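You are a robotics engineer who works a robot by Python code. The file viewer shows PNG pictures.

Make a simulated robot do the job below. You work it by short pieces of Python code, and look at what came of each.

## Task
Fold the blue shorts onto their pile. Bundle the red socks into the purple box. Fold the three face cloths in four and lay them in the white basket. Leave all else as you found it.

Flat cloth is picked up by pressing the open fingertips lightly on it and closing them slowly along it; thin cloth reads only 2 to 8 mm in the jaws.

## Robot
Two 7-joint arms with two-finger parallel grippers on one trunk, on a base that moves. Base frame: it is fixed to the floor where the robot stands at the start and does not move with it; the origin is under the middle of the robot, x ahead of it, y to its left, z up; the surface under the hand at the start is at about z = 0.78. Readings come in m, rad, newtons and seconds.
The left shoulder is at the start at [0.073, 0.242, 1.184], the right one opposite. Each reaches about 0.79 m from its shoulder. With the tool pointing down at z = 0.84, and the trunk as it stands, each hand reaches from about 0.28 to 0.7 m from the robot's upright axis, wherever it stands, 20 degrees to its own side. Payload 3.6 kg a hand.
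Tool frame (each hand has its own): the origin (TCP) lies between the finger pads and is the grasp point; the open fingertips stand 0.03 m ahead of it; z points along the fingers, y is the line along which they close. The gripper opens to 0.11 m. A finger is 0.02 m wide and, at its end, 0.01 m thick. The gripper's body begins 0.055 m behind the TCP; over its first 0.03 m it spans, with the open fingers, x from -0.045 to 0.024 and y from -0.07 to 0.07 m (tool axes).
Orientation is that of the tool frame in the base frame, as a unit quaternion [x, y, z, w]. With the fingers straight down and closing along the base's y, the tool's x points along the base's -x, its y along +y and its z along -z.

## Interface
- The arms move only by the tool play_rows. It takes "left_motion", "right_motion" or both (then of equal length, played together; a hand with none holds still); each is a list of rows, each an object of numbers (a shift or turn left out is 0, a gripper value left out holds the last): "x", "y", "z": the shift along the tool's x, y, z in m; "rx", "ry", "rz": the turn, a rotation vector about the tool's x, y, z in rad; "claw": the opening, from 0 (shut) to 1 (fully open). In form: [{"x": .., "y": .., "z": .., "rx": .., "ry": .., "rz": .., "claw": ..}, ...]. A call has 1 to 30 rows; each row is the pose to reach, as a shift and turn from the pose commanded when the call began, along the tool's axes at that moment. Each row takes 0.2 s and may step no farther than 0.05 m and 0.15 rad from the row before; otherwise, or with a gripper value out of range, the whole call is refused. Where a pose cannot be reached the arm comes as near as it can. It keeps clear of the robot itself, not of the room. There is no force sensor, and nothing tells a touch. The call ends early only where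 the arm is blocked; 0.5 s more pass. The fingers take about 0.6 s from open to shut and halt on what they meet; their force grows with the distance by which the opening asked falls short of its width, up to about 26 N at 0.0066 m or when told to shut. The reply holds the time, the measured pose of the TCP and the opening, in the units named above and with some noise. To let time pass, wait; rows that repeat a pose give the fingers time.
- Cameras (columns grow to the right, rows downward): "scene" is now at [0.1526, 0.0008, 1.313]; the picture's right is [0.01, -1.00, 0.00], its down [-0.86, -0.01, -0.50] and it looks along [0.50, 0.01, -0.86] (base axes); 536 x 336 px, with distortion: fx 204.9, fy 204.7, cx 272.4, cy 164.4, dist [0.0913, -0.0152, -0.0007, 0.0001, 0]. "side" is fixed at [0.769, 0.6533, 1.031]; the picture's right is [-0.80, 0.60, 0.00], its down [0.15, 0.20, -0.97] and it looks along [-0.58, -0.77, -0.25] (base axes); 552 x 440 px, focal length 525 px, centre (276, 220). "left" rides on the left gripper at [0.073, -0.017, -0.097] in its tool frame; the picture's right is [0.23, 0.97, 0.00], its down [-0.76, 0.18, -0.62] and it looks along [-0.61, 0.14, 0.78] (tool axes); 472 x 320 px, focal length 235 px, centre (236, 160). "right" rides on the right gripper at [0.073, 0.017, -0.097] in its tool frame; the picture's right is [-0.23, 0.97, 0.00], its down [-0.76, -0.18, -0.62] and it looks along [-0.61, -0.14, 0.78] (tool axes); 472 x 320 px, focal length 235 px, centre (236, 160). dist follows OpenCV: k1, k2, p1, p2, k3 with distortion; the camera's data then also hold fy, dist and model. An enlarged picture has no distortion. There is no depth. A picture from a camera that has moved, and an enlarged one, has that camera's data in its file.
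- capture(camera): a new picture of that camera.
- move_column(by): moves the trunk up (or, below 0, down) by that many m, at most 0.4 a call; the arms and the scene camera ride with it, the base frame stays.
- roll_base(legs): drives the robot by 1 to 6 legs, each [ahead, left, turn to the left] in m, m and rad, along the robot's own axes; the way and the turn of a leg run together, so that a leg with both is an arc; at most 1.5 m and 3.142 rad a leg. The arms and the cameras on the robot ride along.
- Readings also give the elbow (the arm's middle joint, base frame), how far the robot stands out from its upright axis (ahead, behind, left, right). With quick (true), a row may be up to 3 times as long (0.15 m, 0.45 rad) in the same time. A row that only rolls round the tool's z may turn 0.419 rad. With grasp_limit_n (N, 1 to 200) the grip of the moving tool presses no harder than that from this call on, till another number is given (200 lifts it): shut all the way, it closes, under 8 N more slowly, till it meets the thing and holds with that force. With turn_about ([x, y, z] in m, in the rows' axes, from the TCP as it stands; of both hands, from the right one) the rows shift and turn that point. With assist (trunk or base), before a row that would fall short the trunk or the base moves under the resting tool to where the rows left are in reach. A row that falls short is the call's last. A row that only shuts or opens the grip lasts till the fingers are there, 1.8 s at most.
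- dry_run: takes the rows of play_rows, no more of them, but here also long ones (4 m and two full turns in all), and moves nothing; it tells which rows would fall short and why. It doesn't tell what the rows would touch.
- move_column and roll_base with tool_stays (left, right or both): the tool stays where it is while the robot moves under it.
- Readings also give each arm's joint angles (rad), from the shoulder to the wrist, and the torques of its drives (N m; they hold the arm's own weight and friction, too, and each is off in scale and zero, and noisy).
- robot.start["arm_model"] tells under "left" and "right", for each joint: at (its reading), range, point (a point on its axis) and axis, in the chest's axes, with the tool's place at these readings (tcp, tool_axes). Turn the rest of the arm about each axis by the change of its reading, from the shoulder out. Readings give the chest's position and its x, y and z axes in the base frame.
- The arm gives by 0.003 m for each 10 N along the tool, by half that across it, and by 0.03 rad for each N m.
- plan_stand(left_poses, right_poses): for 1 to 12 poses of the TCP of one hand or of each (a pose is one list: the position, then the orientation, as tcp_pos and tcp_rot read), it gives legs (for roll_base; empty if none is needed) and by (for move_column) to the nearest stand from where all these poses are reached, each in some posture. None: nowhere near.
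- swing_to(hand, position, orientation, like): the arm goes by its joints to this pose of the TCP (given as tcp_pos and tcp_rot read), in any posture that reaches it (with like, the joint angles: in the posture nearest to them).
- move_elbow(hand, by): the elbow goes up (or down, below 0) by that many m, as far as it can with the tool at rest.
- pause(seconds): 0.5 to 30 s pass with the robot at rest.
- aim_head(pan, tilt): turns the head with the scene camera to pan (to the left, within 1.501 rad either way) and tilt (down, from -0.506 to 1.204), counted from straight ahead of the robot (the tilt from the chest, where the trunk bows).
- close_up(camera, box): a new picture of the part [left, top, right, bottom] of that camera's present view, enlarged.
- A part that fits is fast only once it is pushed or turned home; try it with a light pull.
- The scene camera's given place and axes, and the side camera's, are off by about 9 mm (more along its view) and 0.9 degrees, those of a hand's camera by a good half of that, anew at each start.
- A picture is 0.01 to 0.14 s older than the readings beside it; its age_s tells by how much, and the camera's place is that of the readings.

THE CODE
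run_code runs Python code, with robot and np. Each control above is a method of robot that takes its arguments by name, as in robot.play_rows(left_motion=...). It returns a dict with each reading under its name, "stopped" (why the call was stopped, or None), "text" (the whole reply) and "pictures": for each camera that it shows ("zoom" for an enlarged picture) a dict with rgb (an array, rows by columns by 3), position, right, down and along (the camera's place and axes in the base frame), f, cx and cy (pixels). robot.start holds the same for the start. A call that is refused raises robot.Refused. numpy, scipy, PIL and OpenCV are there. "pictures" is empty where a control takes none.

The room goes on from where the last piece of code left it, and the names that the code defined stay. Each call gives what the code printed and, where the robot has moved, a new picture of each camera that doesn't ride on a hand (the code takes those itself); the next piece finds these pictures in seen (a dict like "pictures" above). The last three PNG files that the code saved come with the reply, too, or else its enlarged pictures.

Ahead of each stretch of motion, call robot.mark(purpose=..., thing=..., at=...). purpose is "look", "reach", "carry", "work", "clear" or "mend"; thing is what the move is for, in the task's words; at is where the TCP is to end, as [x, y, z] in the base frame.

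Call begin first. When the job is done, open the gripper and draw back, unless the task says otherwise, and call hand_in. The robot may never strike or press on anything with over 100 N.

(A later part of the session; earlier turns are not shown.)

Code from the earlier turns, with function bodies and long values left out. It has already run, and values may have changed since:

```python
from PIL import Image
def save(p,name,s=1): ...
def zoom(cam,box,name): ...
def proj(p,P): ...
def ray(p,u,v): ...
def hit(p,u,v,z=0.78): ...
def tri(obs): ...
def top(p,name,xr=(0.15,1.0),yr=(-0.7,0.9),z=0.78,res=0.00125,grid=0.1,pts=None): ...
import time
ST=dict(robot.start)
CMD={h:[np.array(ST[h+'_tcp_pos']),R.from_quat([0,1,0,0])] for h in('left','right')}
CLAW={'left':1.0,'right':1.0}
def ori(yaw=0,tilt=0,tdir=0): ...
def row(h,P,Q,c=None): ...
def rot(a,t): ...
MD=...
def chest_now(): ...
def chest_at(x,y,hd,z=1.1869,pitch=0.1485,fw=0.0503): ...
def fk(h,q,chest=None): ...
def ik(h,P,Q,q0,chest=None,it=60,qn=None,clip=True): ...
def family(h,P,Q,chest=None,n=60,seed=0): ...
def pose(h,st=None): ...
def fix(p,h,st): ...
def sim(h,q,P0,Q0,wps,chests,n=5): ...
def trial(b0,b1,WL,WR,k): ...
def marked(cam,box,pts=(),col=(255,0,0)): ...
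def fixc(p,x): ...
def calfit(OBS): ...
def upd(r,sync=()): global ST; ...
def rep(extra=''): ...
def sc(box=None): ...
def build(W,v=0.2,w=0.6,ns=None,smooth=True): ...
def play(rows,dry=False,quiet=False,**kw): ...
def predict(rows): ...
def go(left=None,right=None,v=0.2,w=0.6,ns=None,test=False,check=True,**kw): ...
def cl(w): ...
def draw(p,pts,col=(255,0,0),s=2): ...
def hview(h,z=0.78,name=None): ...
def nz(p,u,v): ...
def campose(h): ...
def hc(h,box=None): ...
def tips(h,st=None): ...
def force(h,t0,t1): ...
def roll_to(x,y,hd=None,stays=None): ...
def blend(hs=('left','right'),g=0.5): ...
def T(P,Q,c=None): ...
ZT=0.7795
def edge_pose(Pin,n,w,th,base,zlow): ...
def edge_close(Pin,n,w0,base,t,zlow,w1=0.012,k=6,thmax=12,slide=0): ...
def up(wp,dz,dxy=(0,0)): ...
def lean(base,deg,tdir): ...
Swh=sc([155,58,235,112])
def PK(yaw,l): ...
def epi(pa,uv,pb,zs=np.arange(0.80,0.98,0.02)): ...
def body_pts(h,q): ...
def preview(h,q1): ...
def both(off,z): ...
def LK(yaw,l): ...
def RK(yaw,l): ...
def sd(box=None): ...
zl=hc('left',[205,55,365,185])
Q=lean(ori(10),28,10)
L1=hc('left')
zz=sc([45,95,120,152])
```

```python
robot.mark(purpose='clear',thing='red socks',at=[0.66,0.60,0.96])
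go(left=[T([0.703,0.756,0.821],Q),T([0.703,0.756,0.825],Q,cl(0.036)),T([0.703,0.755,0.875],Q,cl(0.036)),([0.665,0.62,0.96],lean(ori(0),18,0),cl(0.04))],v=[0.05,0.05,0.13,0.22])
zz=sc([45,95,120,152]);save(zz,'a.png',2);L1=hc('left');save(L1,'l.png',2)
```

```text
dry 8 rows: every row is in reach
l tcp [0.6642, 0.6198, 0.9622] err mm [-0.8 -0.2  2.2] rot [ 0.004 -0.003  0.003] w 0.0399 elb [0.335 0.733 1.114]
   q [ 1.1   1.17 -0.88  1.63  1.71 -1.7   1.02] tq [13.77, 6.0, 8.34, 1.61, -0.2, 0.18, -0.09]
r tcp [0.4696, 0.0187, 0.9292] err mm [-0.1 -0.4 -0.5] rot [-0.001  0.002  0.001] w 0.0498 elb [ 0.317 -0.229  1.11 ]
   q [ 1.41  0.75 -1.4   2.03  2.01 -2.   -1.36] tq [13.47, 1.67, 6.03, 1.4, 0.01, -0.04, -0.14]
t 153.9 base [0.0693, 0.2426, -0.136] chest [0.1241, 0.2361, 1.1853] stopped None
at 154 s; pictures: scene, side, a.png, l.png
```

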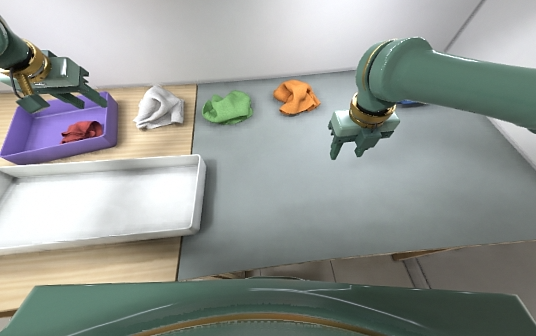

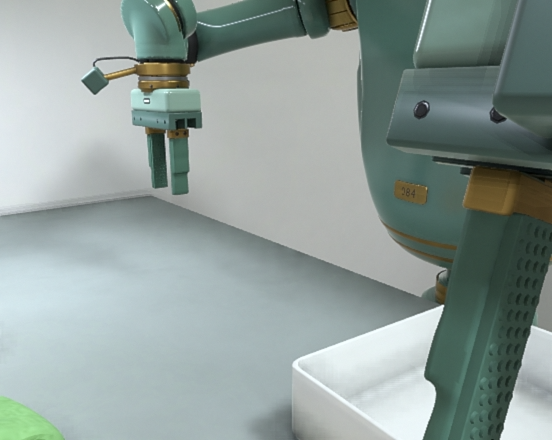

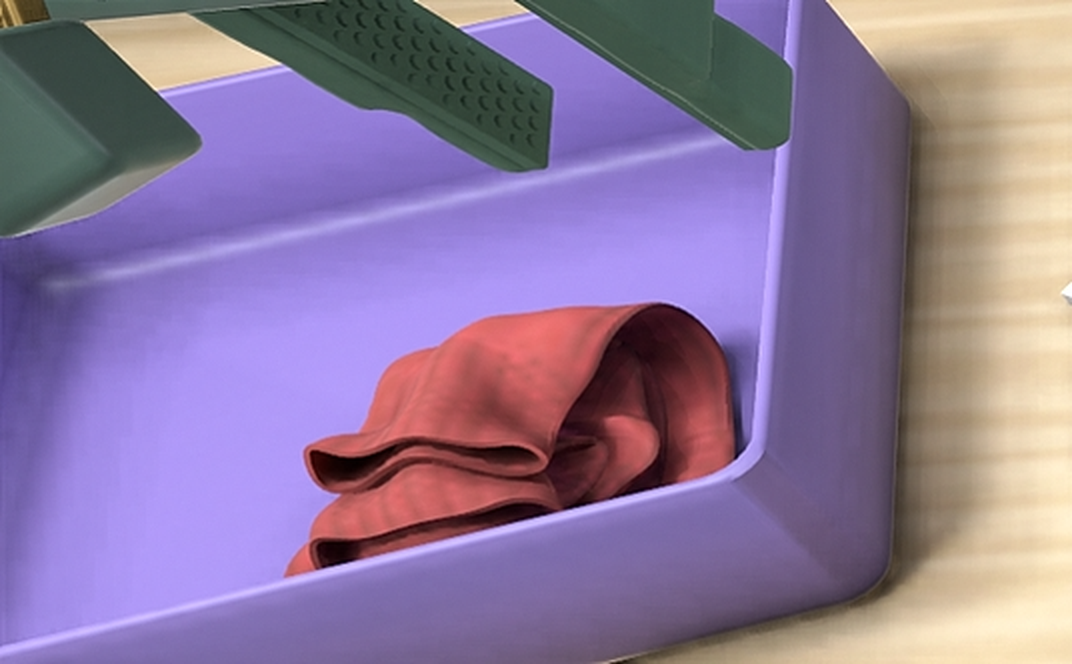

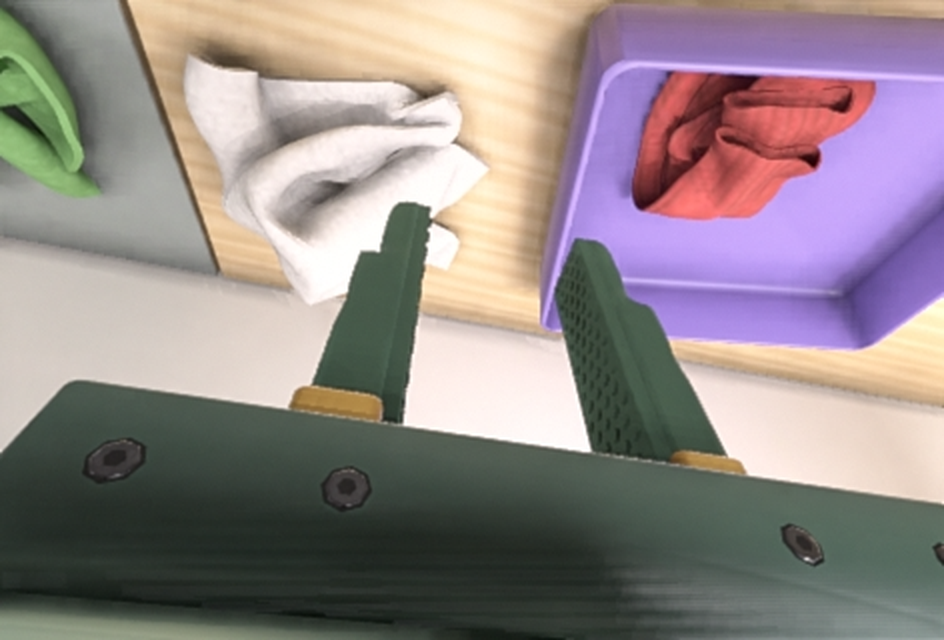

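```python
blend(('left',),0.5)
Lw=hc('left',[80,15,260,160]);save(Lw,'a.png',2.2)
Sw=sc([120,78,200,135]);save(Sw,'b.png',2)
save(Swh,'c.png',2)
```

```text
at 154 s; pictures: a.png, b.png, c.png
```

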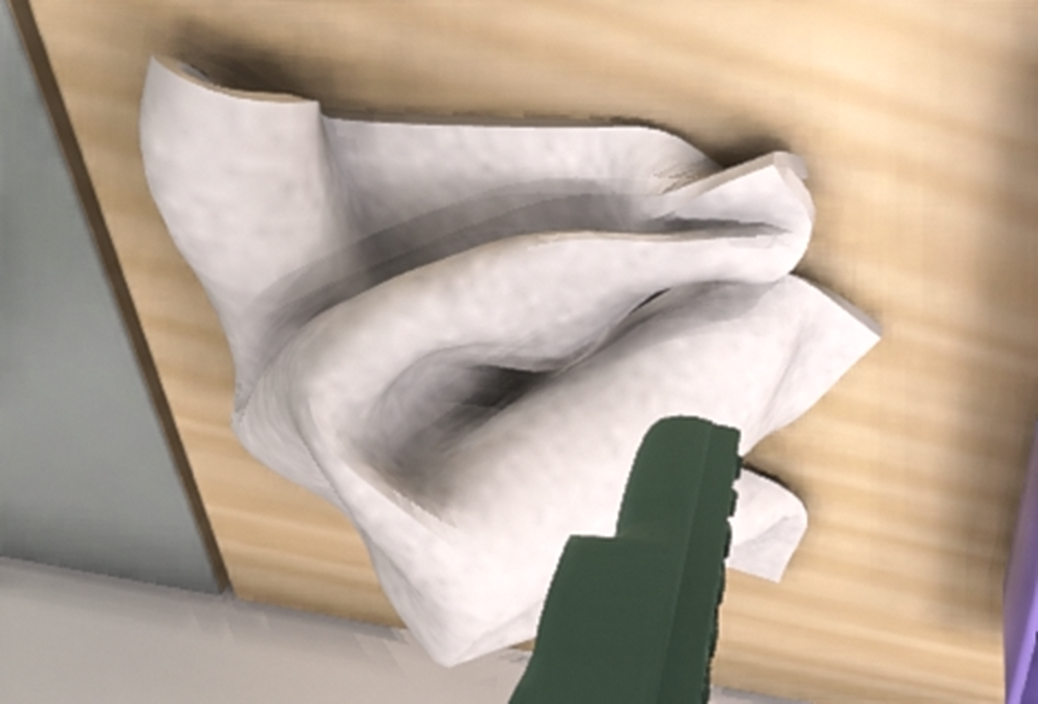

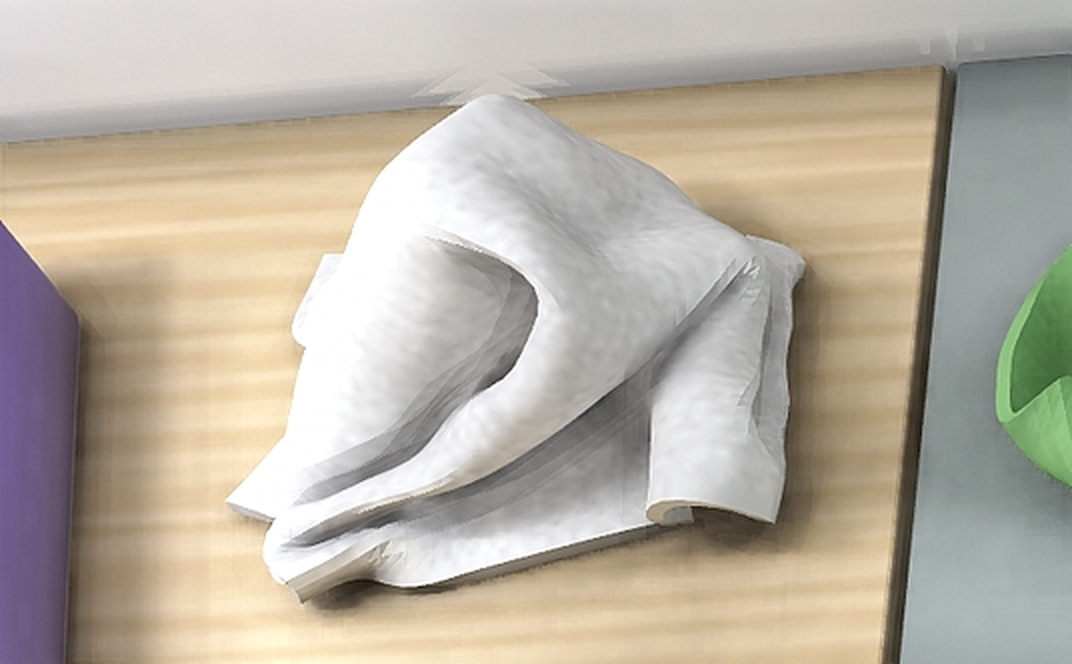

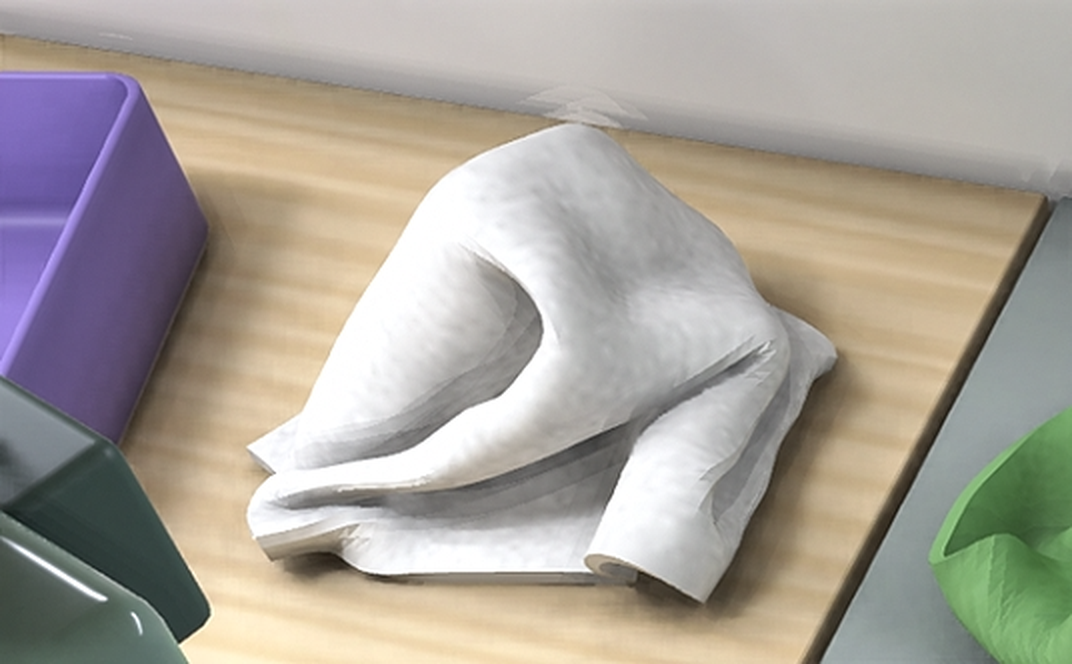

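```python
k=2.2
print('A',tri([(Lw,153/k,60/k),(Sw,775/2,520/2)]),tri([(Lw,153/k,60/k),(Swh,703/2,600/2)]),tri([(Lw,153/k,60/k),(Swh,703/2,600/2),(Sw,775/2,520/2)]))
print('fold',tri([(Lw,318/k,101/k),(Sw,648/2,508/2)]))
print('B',tri([(Lw,778/k,155/k),(Sw,287/2,585/2)]),'C',tri([(Lw,880/k,338/k),(Sw,226/2,502/2)]),'D',tri([(Lw,780/k,580/k),(Sw,325/2,255/2)]))
print('table corner',tri([(Lw,228/k,592/k),(Sw,948/2,68/2)]),hit(Lw,228/k,592/k),hit(Sw,948/2,68/2))
top(Lw,'t1.png',xr=(0.68,0.92),yr=(0.42,0.66),res=0.0003,grid=0.02,z=0.79)
```

```text
A (array([0.728, 0.466, 0.788]), [0.0024035247523505167, 0.002403524752350432]) (array([0.728, 0.466, 0.788]), [0.0024757038021911704, 0.002475703802191303]) (array([0.728, 0.467, 0.787]), [0.003253684113336595, 0.0016995949221437327, 0.0015557377205067796])
fold (array([0.729, 0.501, 0.793]), [0.0005678776306414909, 0.0005678776306415805])
B (array([0.715, 0.598, 0.792]), [0.0006843366416928301, 0.0006843366416928122]) C (array([0.765, 0.633, 0.778]), [0.0019411309612899525, 0.0019411309612897456]) D (array([0.868, 0.624, 0.779]), [0.002528341186204705, 0.002528341186204971])
table corner (array([0.934, 0.433, 0.778]), [0.0027567824897425128, 0.002756782489742558]) [0.936 0.434 0.78 ] [0.927 0.432 0.78 ]
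at 154 s; pictures: t1.png
```

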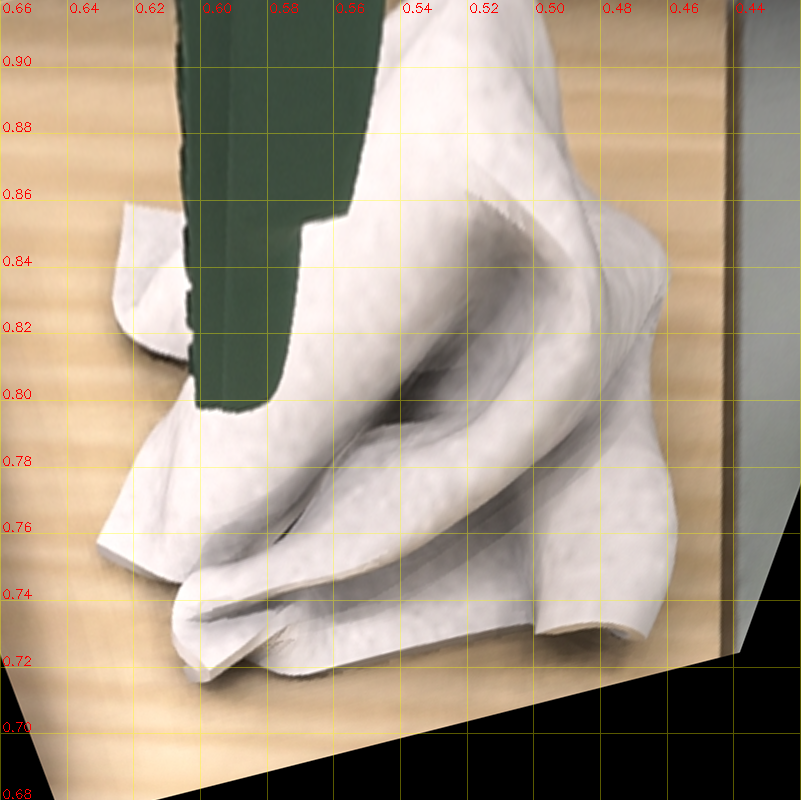

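```python
n=np.array([-0.82,-0.572]);B=ori(-55)
E=edge_close([0.754,0.482],n,0.044,B,0.009,ZT-0.0005,w1=0.012,k=2,thmax=25)
robot.mark(purpose='reach',thing='face cloths',at=E[0][0].tolist())
W=[([0.705,0.50,0.90],lean(ori(-45),14,25),cl(0.044)),up(E[0],0.03)]
go(left=W+E,test=True)
go(left=W,v=[0.22,0.15])
def eview(h,E0,name='l.png',box=None):
    p=hc(h,box);P,Q,c=E0;w=c*0.11/2
    pts=[P+Q.apply([sx*0.0097,sy*w,0.03]) for sy in(-1,1) for sx in(-1,1)]
    Image.fromarray(draw(p,pts)).save(name);return p
L1=eview('left',E[0],box=[130,10,350,170])
```

```text
pred l [ 1.13   0.541 -1.153  1.13   1.119 -1.571  0.24 ] elbow end [0.432 0.577 1.036] ymin 0.563 zmin 1.036 err 0.000 marg 0.89
dry 13 rows: every row is in reach
dry 10 rows: every row is in reach
l tcp [0.7293, 0.4644, 0.8413] err mm [-2.5 -2.1 -2.3] rot [-0.004  0.002 -0.001] w 0.0439 elb [0.44  0.575 1.053]
   q [ 1.2   0.53 -1.06  1.05  1.46 -1.76  0.14] tq [19.53, 2.0, 6.48, 2.94, -0.25, -0.18, -0.08]
r tcp [0.4694, 0.0186, 0.9294] err mm [-0.3 -0.5 -0.3] rot [-0.001  0.002  0.001] w 0.0498 elb [ 0.323 -0.228  1.107]
   q [ 1.41  0.75 -1.4   2.04  2.01 -2.   -1.36] tq [13.9, 1.47, 6.19, 1.69, -0.07, -0.07, -0.14]
t 156.5 base [0.0693, 0.2426, -0.136] chest [0.1238, 0.2359, 1.1853] stopped None
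at 156 s; pictures: scene, side, l.png
```

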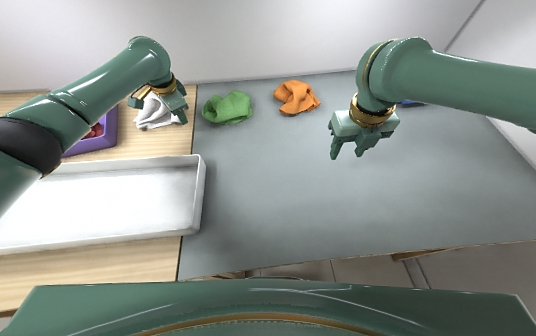

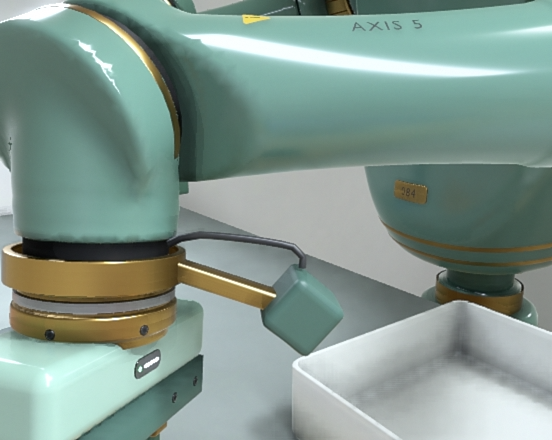

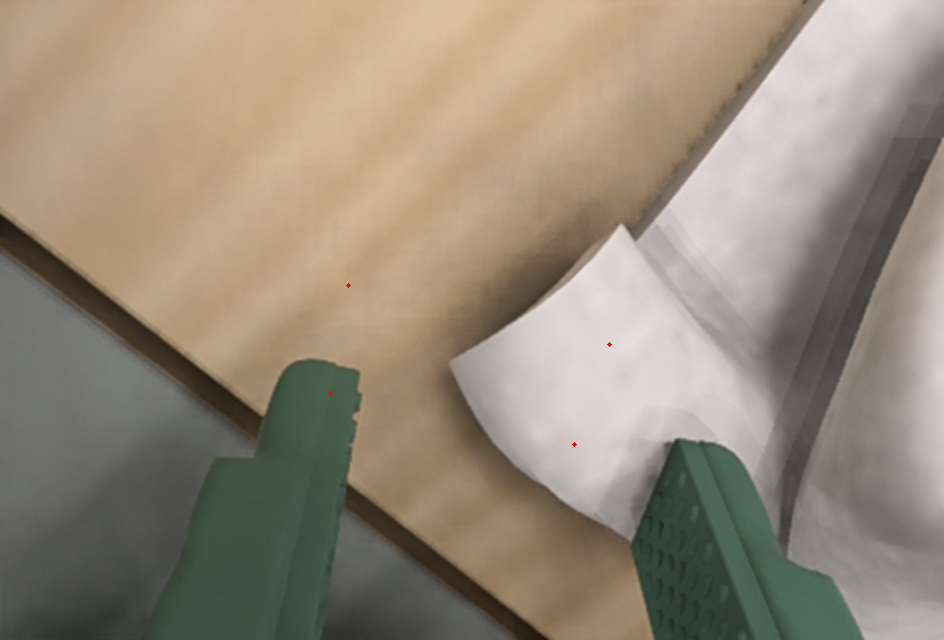

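```python
blend(('left',),0.5)
go(left=[up(E[0],0.01),E[0]]+E[1:]+[(None,None,0.0)],v=[0.1,0.04,0.2,0.2,0.2],check=False)
save(hc('left',[130,10,350,170]),'l.png',2)
QH=lean(ori(-90),50,-90)
for z in(1.15,1.2):
    print(ik('left',T([0.50,0.24,z],QH)[0],QH,[1.6,0.8,-1.3,2.0,2,-1.5,0.5]))
```

```text
l tcp [0.7405, 0.4693, 0.8139] err mm [ 1.4 -2.3  2.6] rot [-0.001 -0.003 -0.004] w 0.0050 elb [0.434 0.577 1.033]
   q [ 1.13  0.54 -1.14  1.14  1.12 -1.58  0.24] tq [15.86, 3.3, 5.71, 2.15, -0.36, -0.21, -0.16]
r tcp [0.4693, 0.0181, 0.9292] err mm [-0.4 -1.  -0.5] rot [-0.001  0.002  0.001] w 0.0498 elb [ 0.32 -0.23  1.11]
   q [ 1.41  0.75 -1.4   2.03  2.01 -2.   -1.36] tq [14.18, 1.01, 6.33, 1.34, 0.08, -0.08, -0.21]
t 158.9 base [0.0693, 0.2426, -0.136] chest [0.1237, 0.2355, 1.1853] stopped None 
(array([ 1.605,  0.863, -1.046,  2.106,  2.259, -1.325,  0.191]), np.float64(2.8175408706091937e-06), array([0.425, 0.661, 1.172]))
(array([ 1.73 ,  0.825, -1.027,  2.029,  2.379, -1.412,  0.249]), np.float64(7.020120247642143e-06), array([0.432, 0.652, 1.2  ]))
at 159 s; pictures: scene, side, l.png
```

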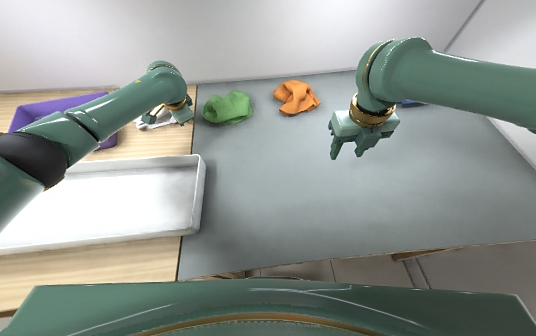

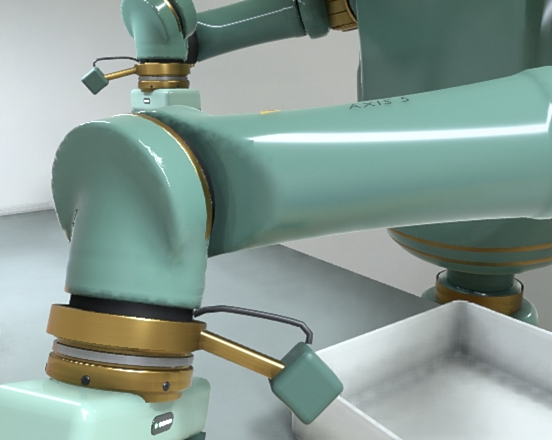

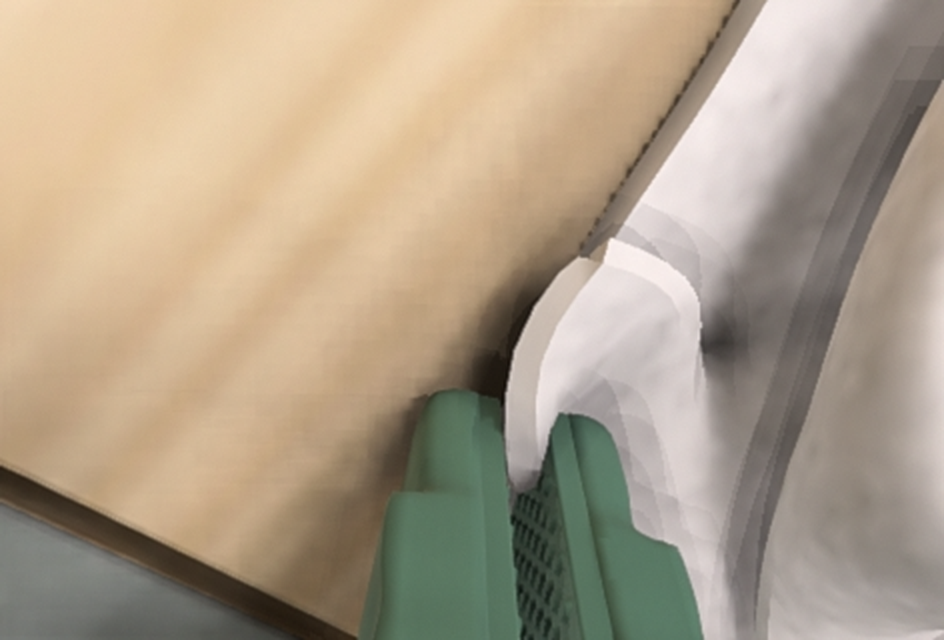

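```python
robot.mark(purpose='carry',thing='face cloths',at=[0.50,0.24,1.22])
W=[T([0.745,0.48,0.85],lean(B,25,35)),T([0.73,0.49,1.0],lean(ori(-62),28,5)),T([0.68,0.46,1.16],lean(ori(-72),38,-30)),T([0.61,0.36,1.22],lean(ori(-82),46,-62)),T([0.50,0.22,1.21],QH)]
go(left=W,test=True)
go(left=W,v=[0.12,0.22,0.22,0.18,0.15])
Sa=sc();Da=sd();La=hc('left');Ra=hc('right')
save(La,'l.png',2)
```

```text
pred l [ 1.563  0.634 -0.767  1.993  2.318 -1.672  0.462] elbow end [0.459 0.604 1.162] ymin 0.588 zmin 1.046 err 0.000 marg 0.52
dry 20 rows: every row is in reach
dry 21 rows: every row is in reach
STOPPED time: 161.0
left_tcp_pos: [0.7157, 0.4876, 1.0131]
left_tcp_rot: [0.498, 0.835, 0.144, 0.184]
left_gripper_width: 0.0038
left_joint angles: [1.319, 0.846, -0.984, 1.637, 1.553, -1.908, 0.298]
left_joint torques: [21.6, 3.21, 11.33, 2.79, -0.72, -0.01, -0.17]
left_elbow: [0.4159, 0.6594, 1.1096]
right_tcp_pos: [0.471, 0.0189, 0.9288]
right_tcp_rot: [1.0, 0.001, -0.002, 0.001]
right_gripper_width: 0.0498
right_joint angles: [1.408, 0.75, -1.405, 2.035, 2.009, -1.995, -1.36]
right_joint torques: [13.37, 1.14, 6.32, 1.22, 0.03, -0.1, -0.14]
right_elbow: [0.3223, -0.2302, 1.1137]
left joints allow a turn about the tool's z of: [3.316, -2.618]
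trunk travel left (down, up): [-0.298, 0.465]
robot x, y, heading: [0.0694, 0.2426, -0.136]
stands out: [0.635, 0.316, 0.537, 0.499]
chest position: [0.1255, 0.2361, 1.1845]
chest axes: [[0.9795, -0.1336, -0.1506], [0.1352, 0.9908, -0.0002], [0.1493, -0.0201, 0.9886]]
head pan, tilt: [0.01, 1.04]
stopped in row 9 (left hand): the arm was blocked; the commanded pose is now the measured one
l tcp [0.7157, 0.4876, 1.0131] err mm [0. 0. 0.] rot [0. 0. 0.] w 0.0038 elb [0.416 0.659 1.11 ]
   q [ 1.32  0.85 -0.98  1.64  1.55 -1.91  0.3 ] tq [21.6, 3.21, 11.33, 2.79, -0.72, -0.01, -0.17]
r tcp [0.471, 0.0189, 0.9288] err mm [ 1.3 -0.2 -0.9] rot [-0.001  0.002  0.001] w 0.0498 elb [ 0.322 -0.23   1.114]
   q [ 1.41  0.75 -1.4   2.04  2.01 -2.   -1.36] tq [13.37, 1.14, 6.32, 1.22, 0.03, -0.1, -0.14]
t 161.0 base [0.0694, 0.2426, -0.136] chest [0.1255, 0.2361, 1.1845] stopped stopped in row 9 (left hand): the arm was blocked; the commanded pose is now the measured one
at 162 s; pictures: scene, side, l.png
```

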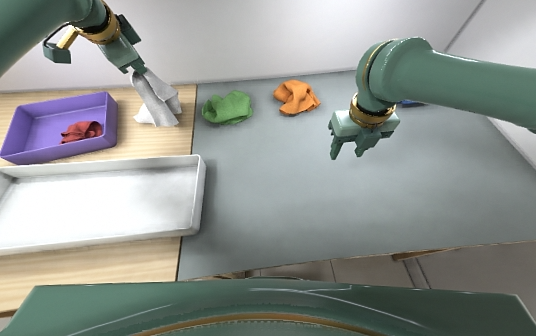

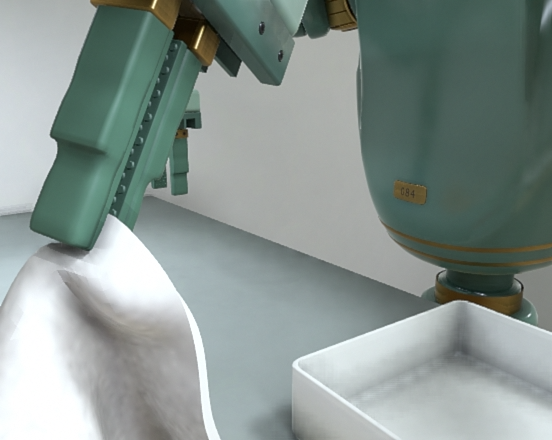

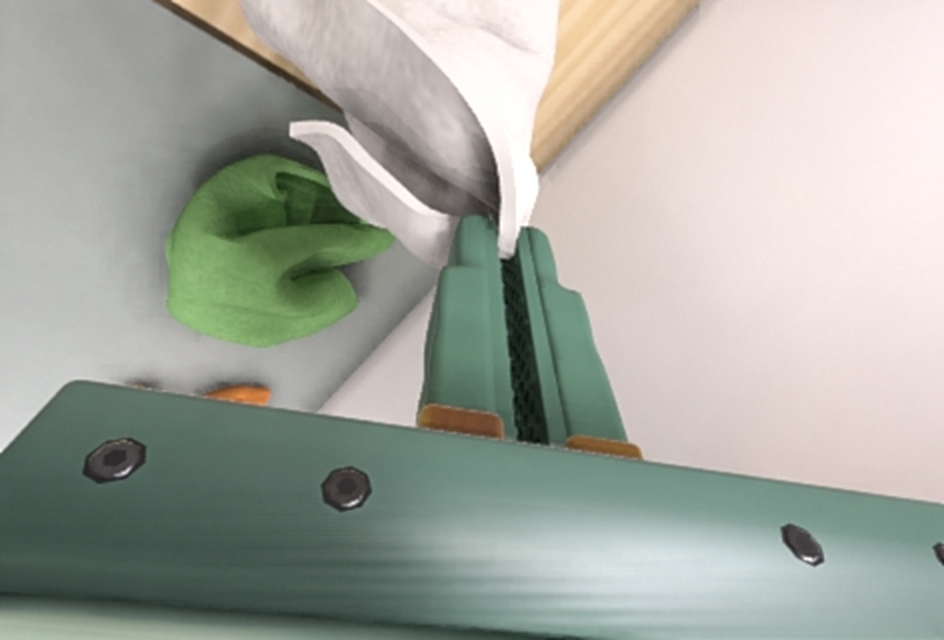

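```python
robot.mark(purpose='look',thing='what blocked the left arm',at=CMD['left'][0].tolist())
r=upd(robot.aim_head(pan=0.45,tilt=0.25));print(r['text'])
Su=sc();save(Su,'a.png',2.5)
```

```text
time: 163.4
left_tcp_pos: [0.7158, 0.4875, 1.0131]
left_tcp_rot: [0.498, 0.836, 0.145, 0.182]
left_gripper_width: 0.0038
left_joint angles: [1.319, 0.845, -0.984, 1.637, 1.553, -1.906, 0.297]
left_joint torques: [21.11, 3.97, 10.8, 2.43, -0.73, 0.01, -0.14]
left_elbow: [0.4159, 0.6594, 1.1096]
right_tcp_pos: [0.471, 0.019, 0.9285]
right_tcp_rot: [1.0, 0.0, -0.003, 0.001]
right_gripper_width: 0.0498
right_joint angles: [1.408, 0.75, -1.405, 2.033, 2.007, -1.995, -1.36]
right_joint torques: [14.34, 0.79, 5.96, 1.66, 0.01, -0.07, -0.17]
right_elbow: [0.3214, -0.2287, 1.1093]
trunk travel left (down, up): [-0.298, 0.465]
robot x, y, heading: [0.0693, 0.2426, -0.136]
stands out: [0.635, 0.316, 0.536, 0.499]
chest position: [0.1255, 0.236, 1.1845]
chest axes: [[0.9795, -0.1335, -0.1506], [0.135, 0.9908, -0.0002], [0.1492, -0.0202, 0.9886]]
head pan, tilt: [0.45, 0.25]
at 164 s; pictures: scene, side, a.png
```

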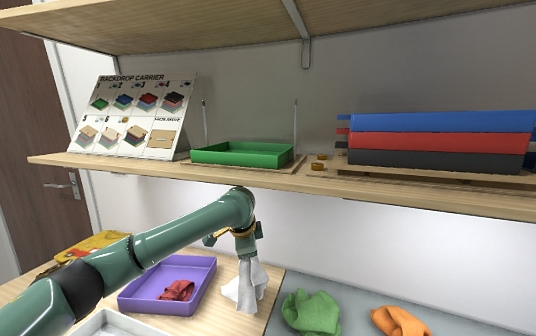

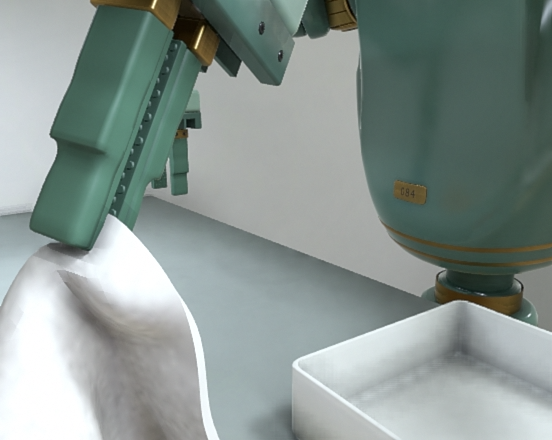

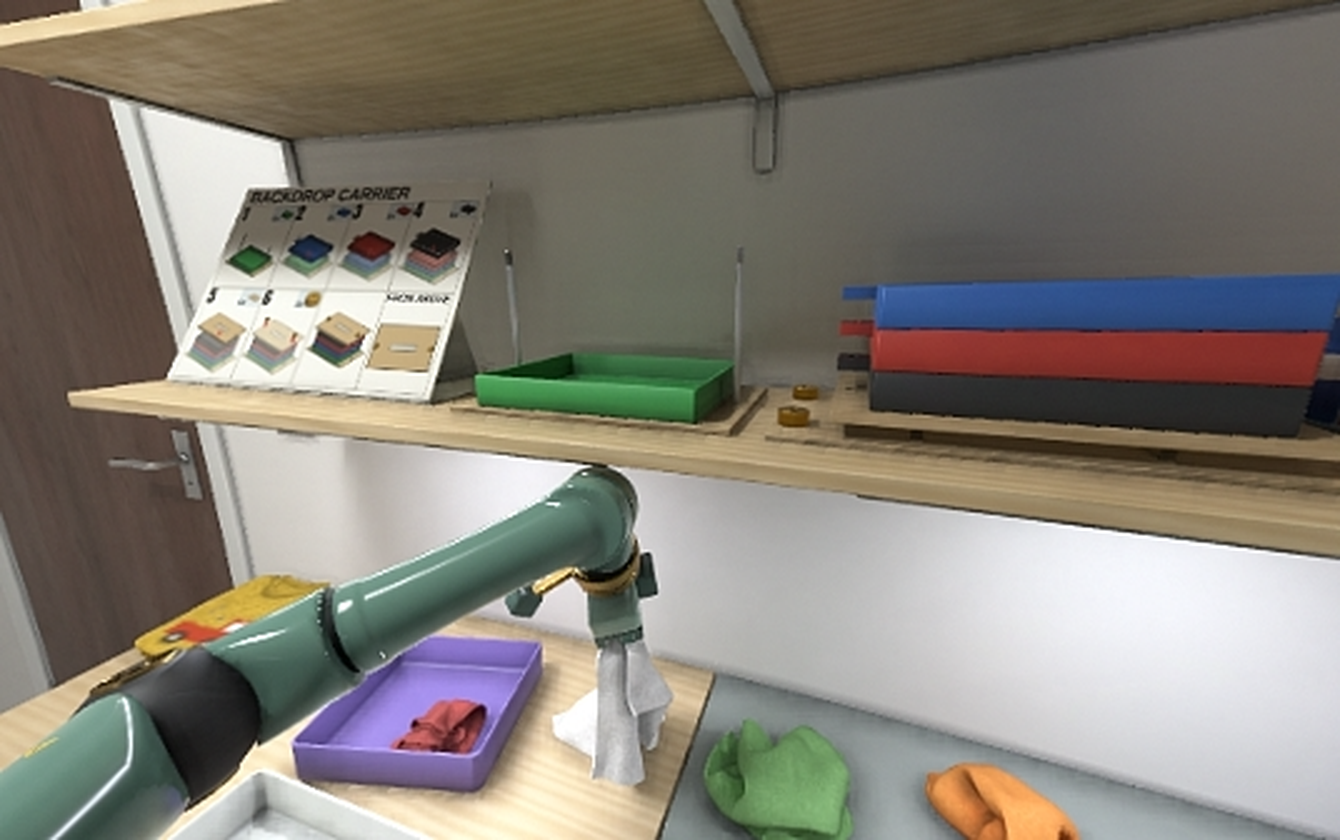

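```python
def hitx(p,u,v,x,ax=0):
    d=ray(p,u,v);return p['position']+d*(x-p['position'][ax])/d[ax]
k=2.5
c=hitx(Su,297/k,138/k,0.93);print('upper shelf back-left',c,'cam',Su['position'])
print('lower front-left top',hitx(Su,68/k,393/k,c[1],1),'bottom',hitx(Su,72/k,406/k,c[1],1))
for uv in[(590,463),(1000,515),(1330,556),(300,432)]:print([hitx(Su,uv[0]/k,uv[1]/k,x).round(3).tolist() for x in(0.58,0.62,0.66)])
print('wrist',fk('left',ST['left_joint angles'])[3][5], proj(Su,fk('left',ST['left_joint angles'])[3][5])*k)
zu=sc([180,100,400,230]);save(zu,'a.png',2)
zu2=sc([20,60,220,190]);save(zu2,'b.png',2)
```

```text
upper shelf back-left [0.93  1.116 1.594] cam [0.247 0.261 1.389]
lower front-left top [0.611 1.116 1.255] bottom [0.611 1.116 1.24 ]
[[0.58, 0.447, 1.252], [0.62, 0.469, 1.236], [0.66, 0.492, 1.22]]
[[0.58, 0.174, 1.252], [0.62, 0.163, 1.235], [0.66, 0.153, 1.219]]
[[0.58, 0.042, 1.253], [0.62, 0.015, 1.236], [0.66, -0.011, 1.22]]
[[0.58, 0.74, 1.251], [0.62, 0.797, 1.235], [0.66, 0.855, 1.218]]
wrist [0.63  0.477 1.183] [590.569 514.141]
at 164 s; pictures: a.png, b.png
```

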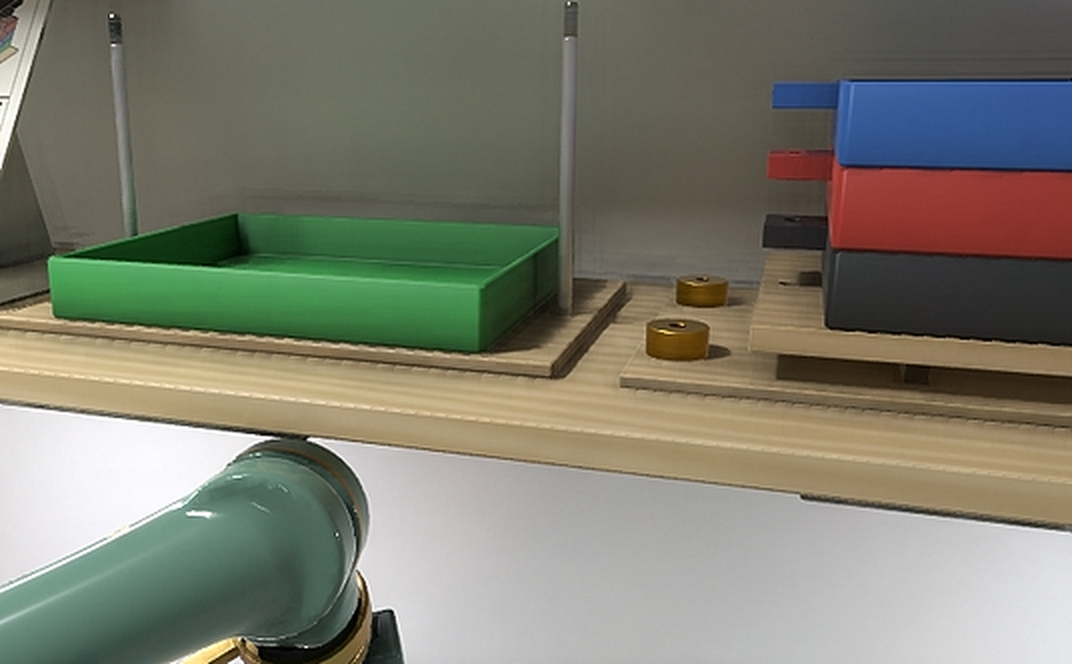

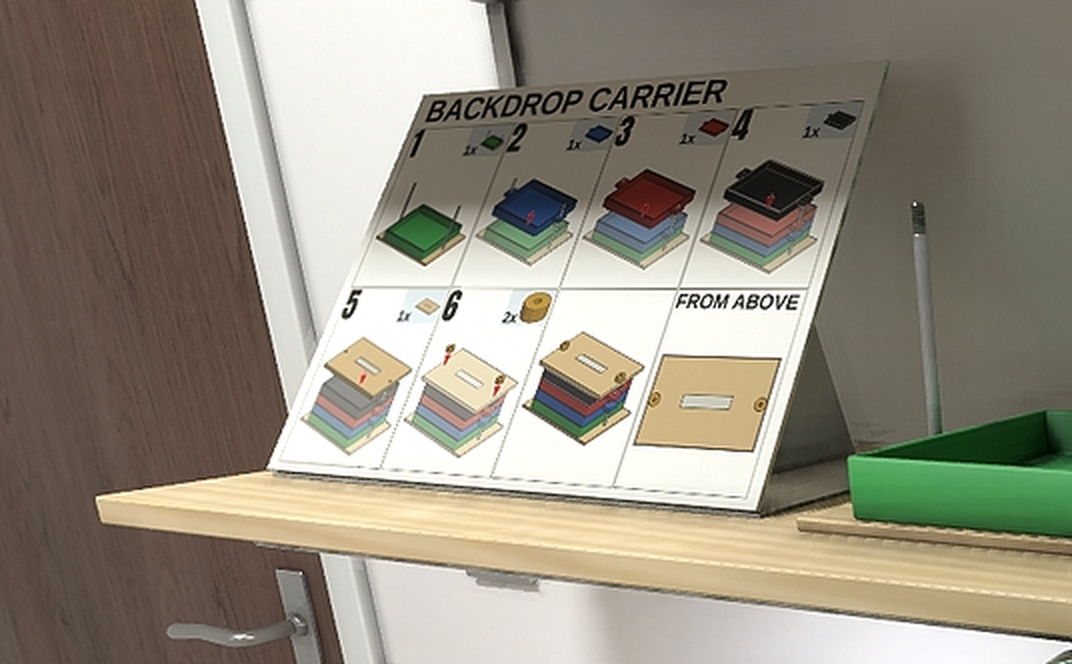

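```python
def boxd(P,lo,hi):
    d=np.maximum(np.maximum(np.array(lo)-P,P-np.array(hi)),0);return np.linalg.norm(d,axis=-1)
OBST={'shelf':([0.598,-0.6,1.222],[1,1.15,1.62]),'wallR':([-1,-1,0],[1,-0.543,2]),'wallB':([0.928,-1,0],[2,2,2]),
      'basketN':([0.355,0.385,0.78],[0.375,0.885,0.84]),'basketF':([0.555,0.385,0.78],[0.575,0.885,0.84]),'basketR':([0.355,0.385,0.78],[0.565,0.395,0.84]),'basketL':([0.37,0.868,0.78],[0.575,0.885,0.84]),
      'table':([0.26,-0.52,0.7],[0.93,1.4,0.78])}
def spheres(h,q,w):
    p,M,a,pt=fk(h,q);S=[]
    for t in np.linspace(0,1,4):S.append((pt[2]*(1-t)+pt[3]*t,0.062,'upper'))
    for t in np.linspace(0,1,6):S.append((pt[3]*(1-t)+pt[5]*t,0.055,'fore'))
    S+= [(pt[5],0.06,'wrist'),(pt[6],0.048,'wrist2')]
    for x in(-0.045,0.024):
        for y in(-0.07,-0.035,0,0.035,0.07):
            for z in(-0.055,-0.085,-0.11):S.append((p+M@[x,y,z],0.001,'body'))
    sg=-1 if h=='left' else 1
    S.append((p+M@[0.083,sg*0.02,-0.11],0.028,'cam'))
    for s in(-1,1):
        for z in(-0.04,-0.015,0.005):S.append((p+M@[0,s*(w/2+0.007),z],0.011,'finger'))
    return S
def predict(rows,show=True):
    worst={};SS={}
    for h in rows:
        q=np.array(ST[h+'_joint angles']);mm=9;em=0;rg=MD[h]['rg'];SS[h]=[]
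        for i,(P,Q,c) in enumerate(rows[h]):
            q,e,el=ik(h,P,Q,q,it=20);em=max(em,e);mm=min(mm,np.minimum(q-rg[:,0],rg[:,1]-q).min())
            S=spheres(h,q,c*0.11);C=np.array([s[0] for s in S]);r=np.array([s[1] for s in S]);SS[h].append((C,r))
            for k,(lo,hi) in OBST.items():
                d=boxd(C,lo,hi)-r
                if k=='table':d=np.where([s[2]=='finger' for s in S],1,d)
                j=d.argmin()
                if d[j]<worst.get(k,(9,))[0]:worst[k]=(round(float(d[j]),3),h[0],S[j][2],i)
        if show:print('pred',h[0],q,'elb',el,'err %.3f marg %.2f'%(em,mm))
    for h in('left','right'):
        if h not in SS:
            S=spheres(h,np.array(ST[h+'_joint angles']),CLAW[h]*0.11);SS[h]=[(np.array([s[0] for s in S]),np.array([s[1] for s in S]))]*len(list(SS.values())[0])
    dd=[(np.linalg.norm(a[0][:,None]-b[0][None],axis=-1)-a[1][:,None]-b[1][None]).min() for a,b in zip(SS['left'],SS['right'])]
    worst['hands']=(round(float(min(dd)),3),int(np.argmin(dd)))
    print('clear',{k:v for k,v in worst.items() if v[0]<0.05})
    return worst
def go(left=None,right=None,v=0.2,w=0.6,ns=None,test=False,check=True,minc=0.008,**kw):
    W={h:x for h,x in(('left',left),('right',right)) if x is not None}
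    rows=build(W,v,w,ns)
    if test:predict(rows);return play(rows,dry=True)
    if check:
        wc=predict(rows,False)
        if min(x[0] for x in wc.values())<minc:raise RuntimeError('too close')
        if not play(rows,dry=True):raise RuntimeError('not in reach')
    return play(rows,**kw)
CMD['left']=list(pose('left'));CMD['right']=list(pose('right'));print(CLAW)
W=[T([0.705,0.48,0.965],lean(ori(-63),36,5)),T([0.655,0.46,1.0],lean(ori(-66),44,0)),T([0.60,0.42,1.10],lean(ori(-72),50,-20)),T([0.545,0.34,1.18],lean(ori(-82),52,-55)),T([0.48,0.22,1.205],QH)]
go(left=W,test=True)
```

```text
{'left': np.float64(0.0), 'right': np.float64(0.4545454545454546)}
pred l [ 1.604  0.686 -0.826  2.079  2.304 -1.577  0.477] elb [0.455 0.618 1.172] err 0.000 marg 0.11
clear {'shelf': (-0.001, 'l', 'wrist', 0)}
dry 15 rows: every row is in reach
at 164 s; pictures: scene, side
```

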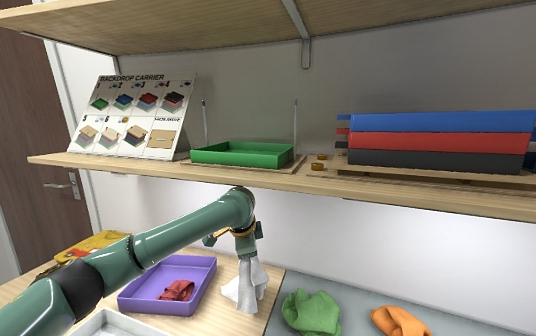

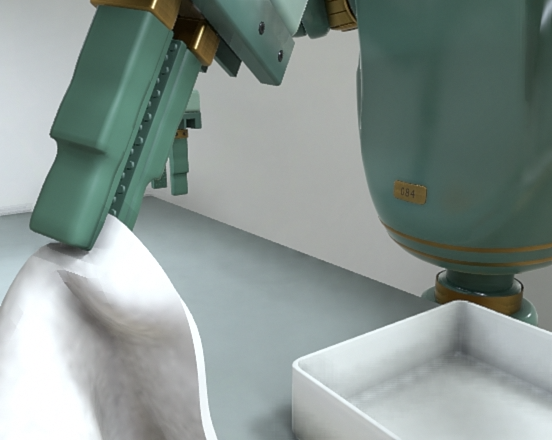

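```python
rows=build({'left':W},0.18);q=np.array(ST['left_joint angles']);o=[]
for P,Q,c in rows['left']:
    q,e,el=ik('left',P,Q,q);S=spheres('left',q,0);o.append(min(boxd(s[0],*OBST['shelf'])-s[1] for s in S))
print(np.array(o))
assert min(o[2:])>0.02
upd(robot.aim_head(pan=0.0,tilt=1.0))
robot.mark(purpose='carry',thing='face cloths',at=[0.48,0.243,1.224])
go(left=W,v=[0.12,0.18,0.2,0.2,0.14],minc=-0.02)
Sa=sc();Da=sd();La=hc('left');Ra=hc('right')
save(La,'l.png',2)
```

```text
[-0.001  0.022  0.032  0.055  0.039  0.02   0.014  0.007  0.012  0.019  0.023  0.027  0.031  0.035  0.041  0.047]
Traceback (most recent call last):
  File "code79", line 6, in <module>
    assert min(o[2:])>0.02
           ^^^^^^^^^^^^^^^
AssertionError
at 164 s; pictures: none, as the robot has not moved
```

```python
W=[T([0.705,0.48,0.965],lean(ori(-63),36,5)),T([0.64,0.45,0.995],lean(ori(-66),44,-10)),T([0.565,0.39,1.09],lean(ori(-74),48,-35)),T([0.515,0.32,1.175],lean(ori(-83),51,-65)),T([0.48,0.22,1.205],QH)]
rows=build({'left':W},0.18);q=np.array(ST['left_joint angles']);o=[]
for P,Q,c in rows['left']:
    q,e,el=ik('left',P,Q,q);S=spheres('left',q,0);o.append(min(boxd(s[0],*OBST['shelf'])-s[1] for s in S))
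print(np.array(o))
assert min(o[2:])>0.025
upd(robot.aim_head(pan=0.0,tilt=1.0))
robot.mark(purpose='carry',thing='face cloths',at=[0.48,0.243,1.224])
go(left=W,v=[0.12,0.18,0.2,0.2,0.14],minc=-0.02)
Sa=sc();Da=sd();La=hc('left');Ra=hc('right')
save(La,'l.png',2)
```

```text
[-0.001  0.022  0.031  0.047  0.067  0.046  0.035  0.033  0.03   0.03   0.035  0.04   0.043  0.044  0.045  0.047]
clear {'shelf': (-0.001, 'l', 'wrist', 0)}
dry 17 rows: every row is in reach
l tcp [0.4772, 0.2439, 1.2213] err mm [-2.8  0.9 -3. ] rot [ 0.    -0.007  0.002] w 0.0032 elb [0.451 0.625 1.174]
   q [ 1.62  0.7  -0.85  2.09  2.3  -1.55  0.46] tq [14.02, 0.75, 7.45, -0.73, -0.19, 0.59, -0.17]
r tcp [0.471, 0.0184, 0.9295] err mm [ 0.  -0.6  1. ] rot [0.004 0.    0.002] w 0.0498 elb [ 0.32  -0.229  1.107]
   q [ 1.41  0.75 -1.4   2.03  2.01 -2.   -1.36] tq [13.99, 1.61, 6.56, 1.49, 0.0, -0.05, -0.17]
t 169.4 base [0.0693, 0.2426, -0.136] chest [0.1253, 0.2359, 1.1848] stopped None
at 170 s; pictures: scene, side, l.png
```

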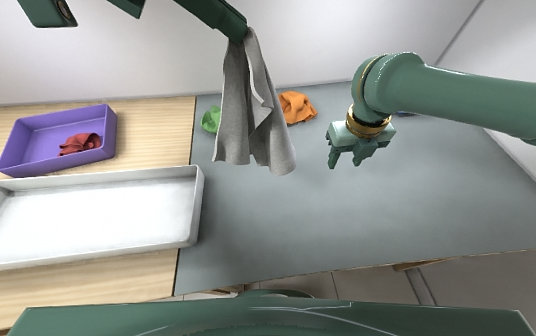

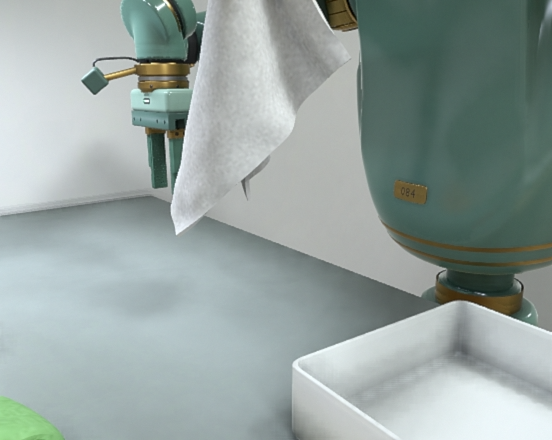

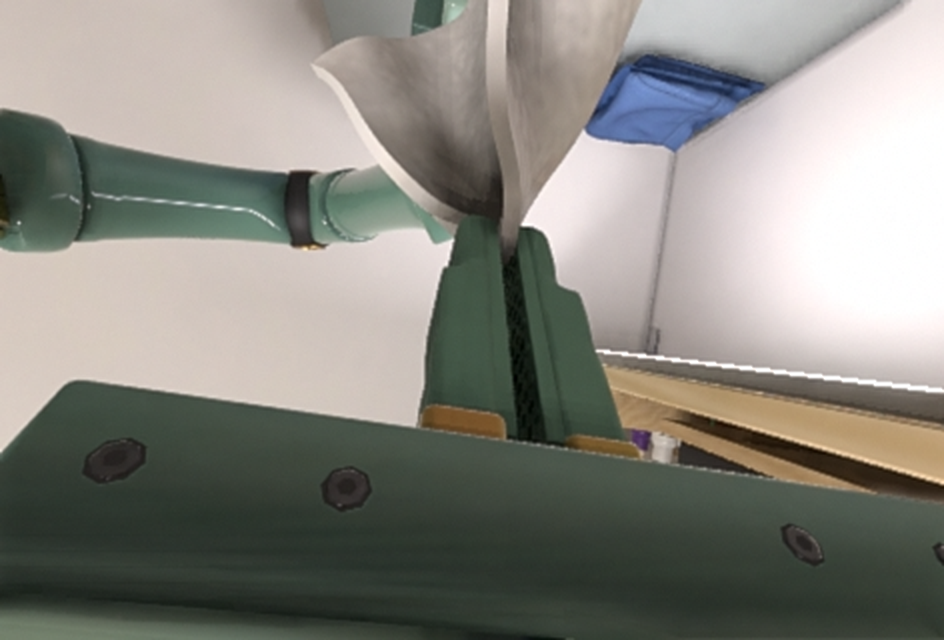

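```python
time.sleep(2.0)
Sz=sc([160,15,400,185]);Dz=sd([120,0,400,250]);La=hc('left');Ra=hc('right')
save(Sz,'a.png',2);save(Dz,'b.png',1.8);save(La,'l.png',2)
```

```text
at 174 s; pictures: a.png, b.png, l.png
```

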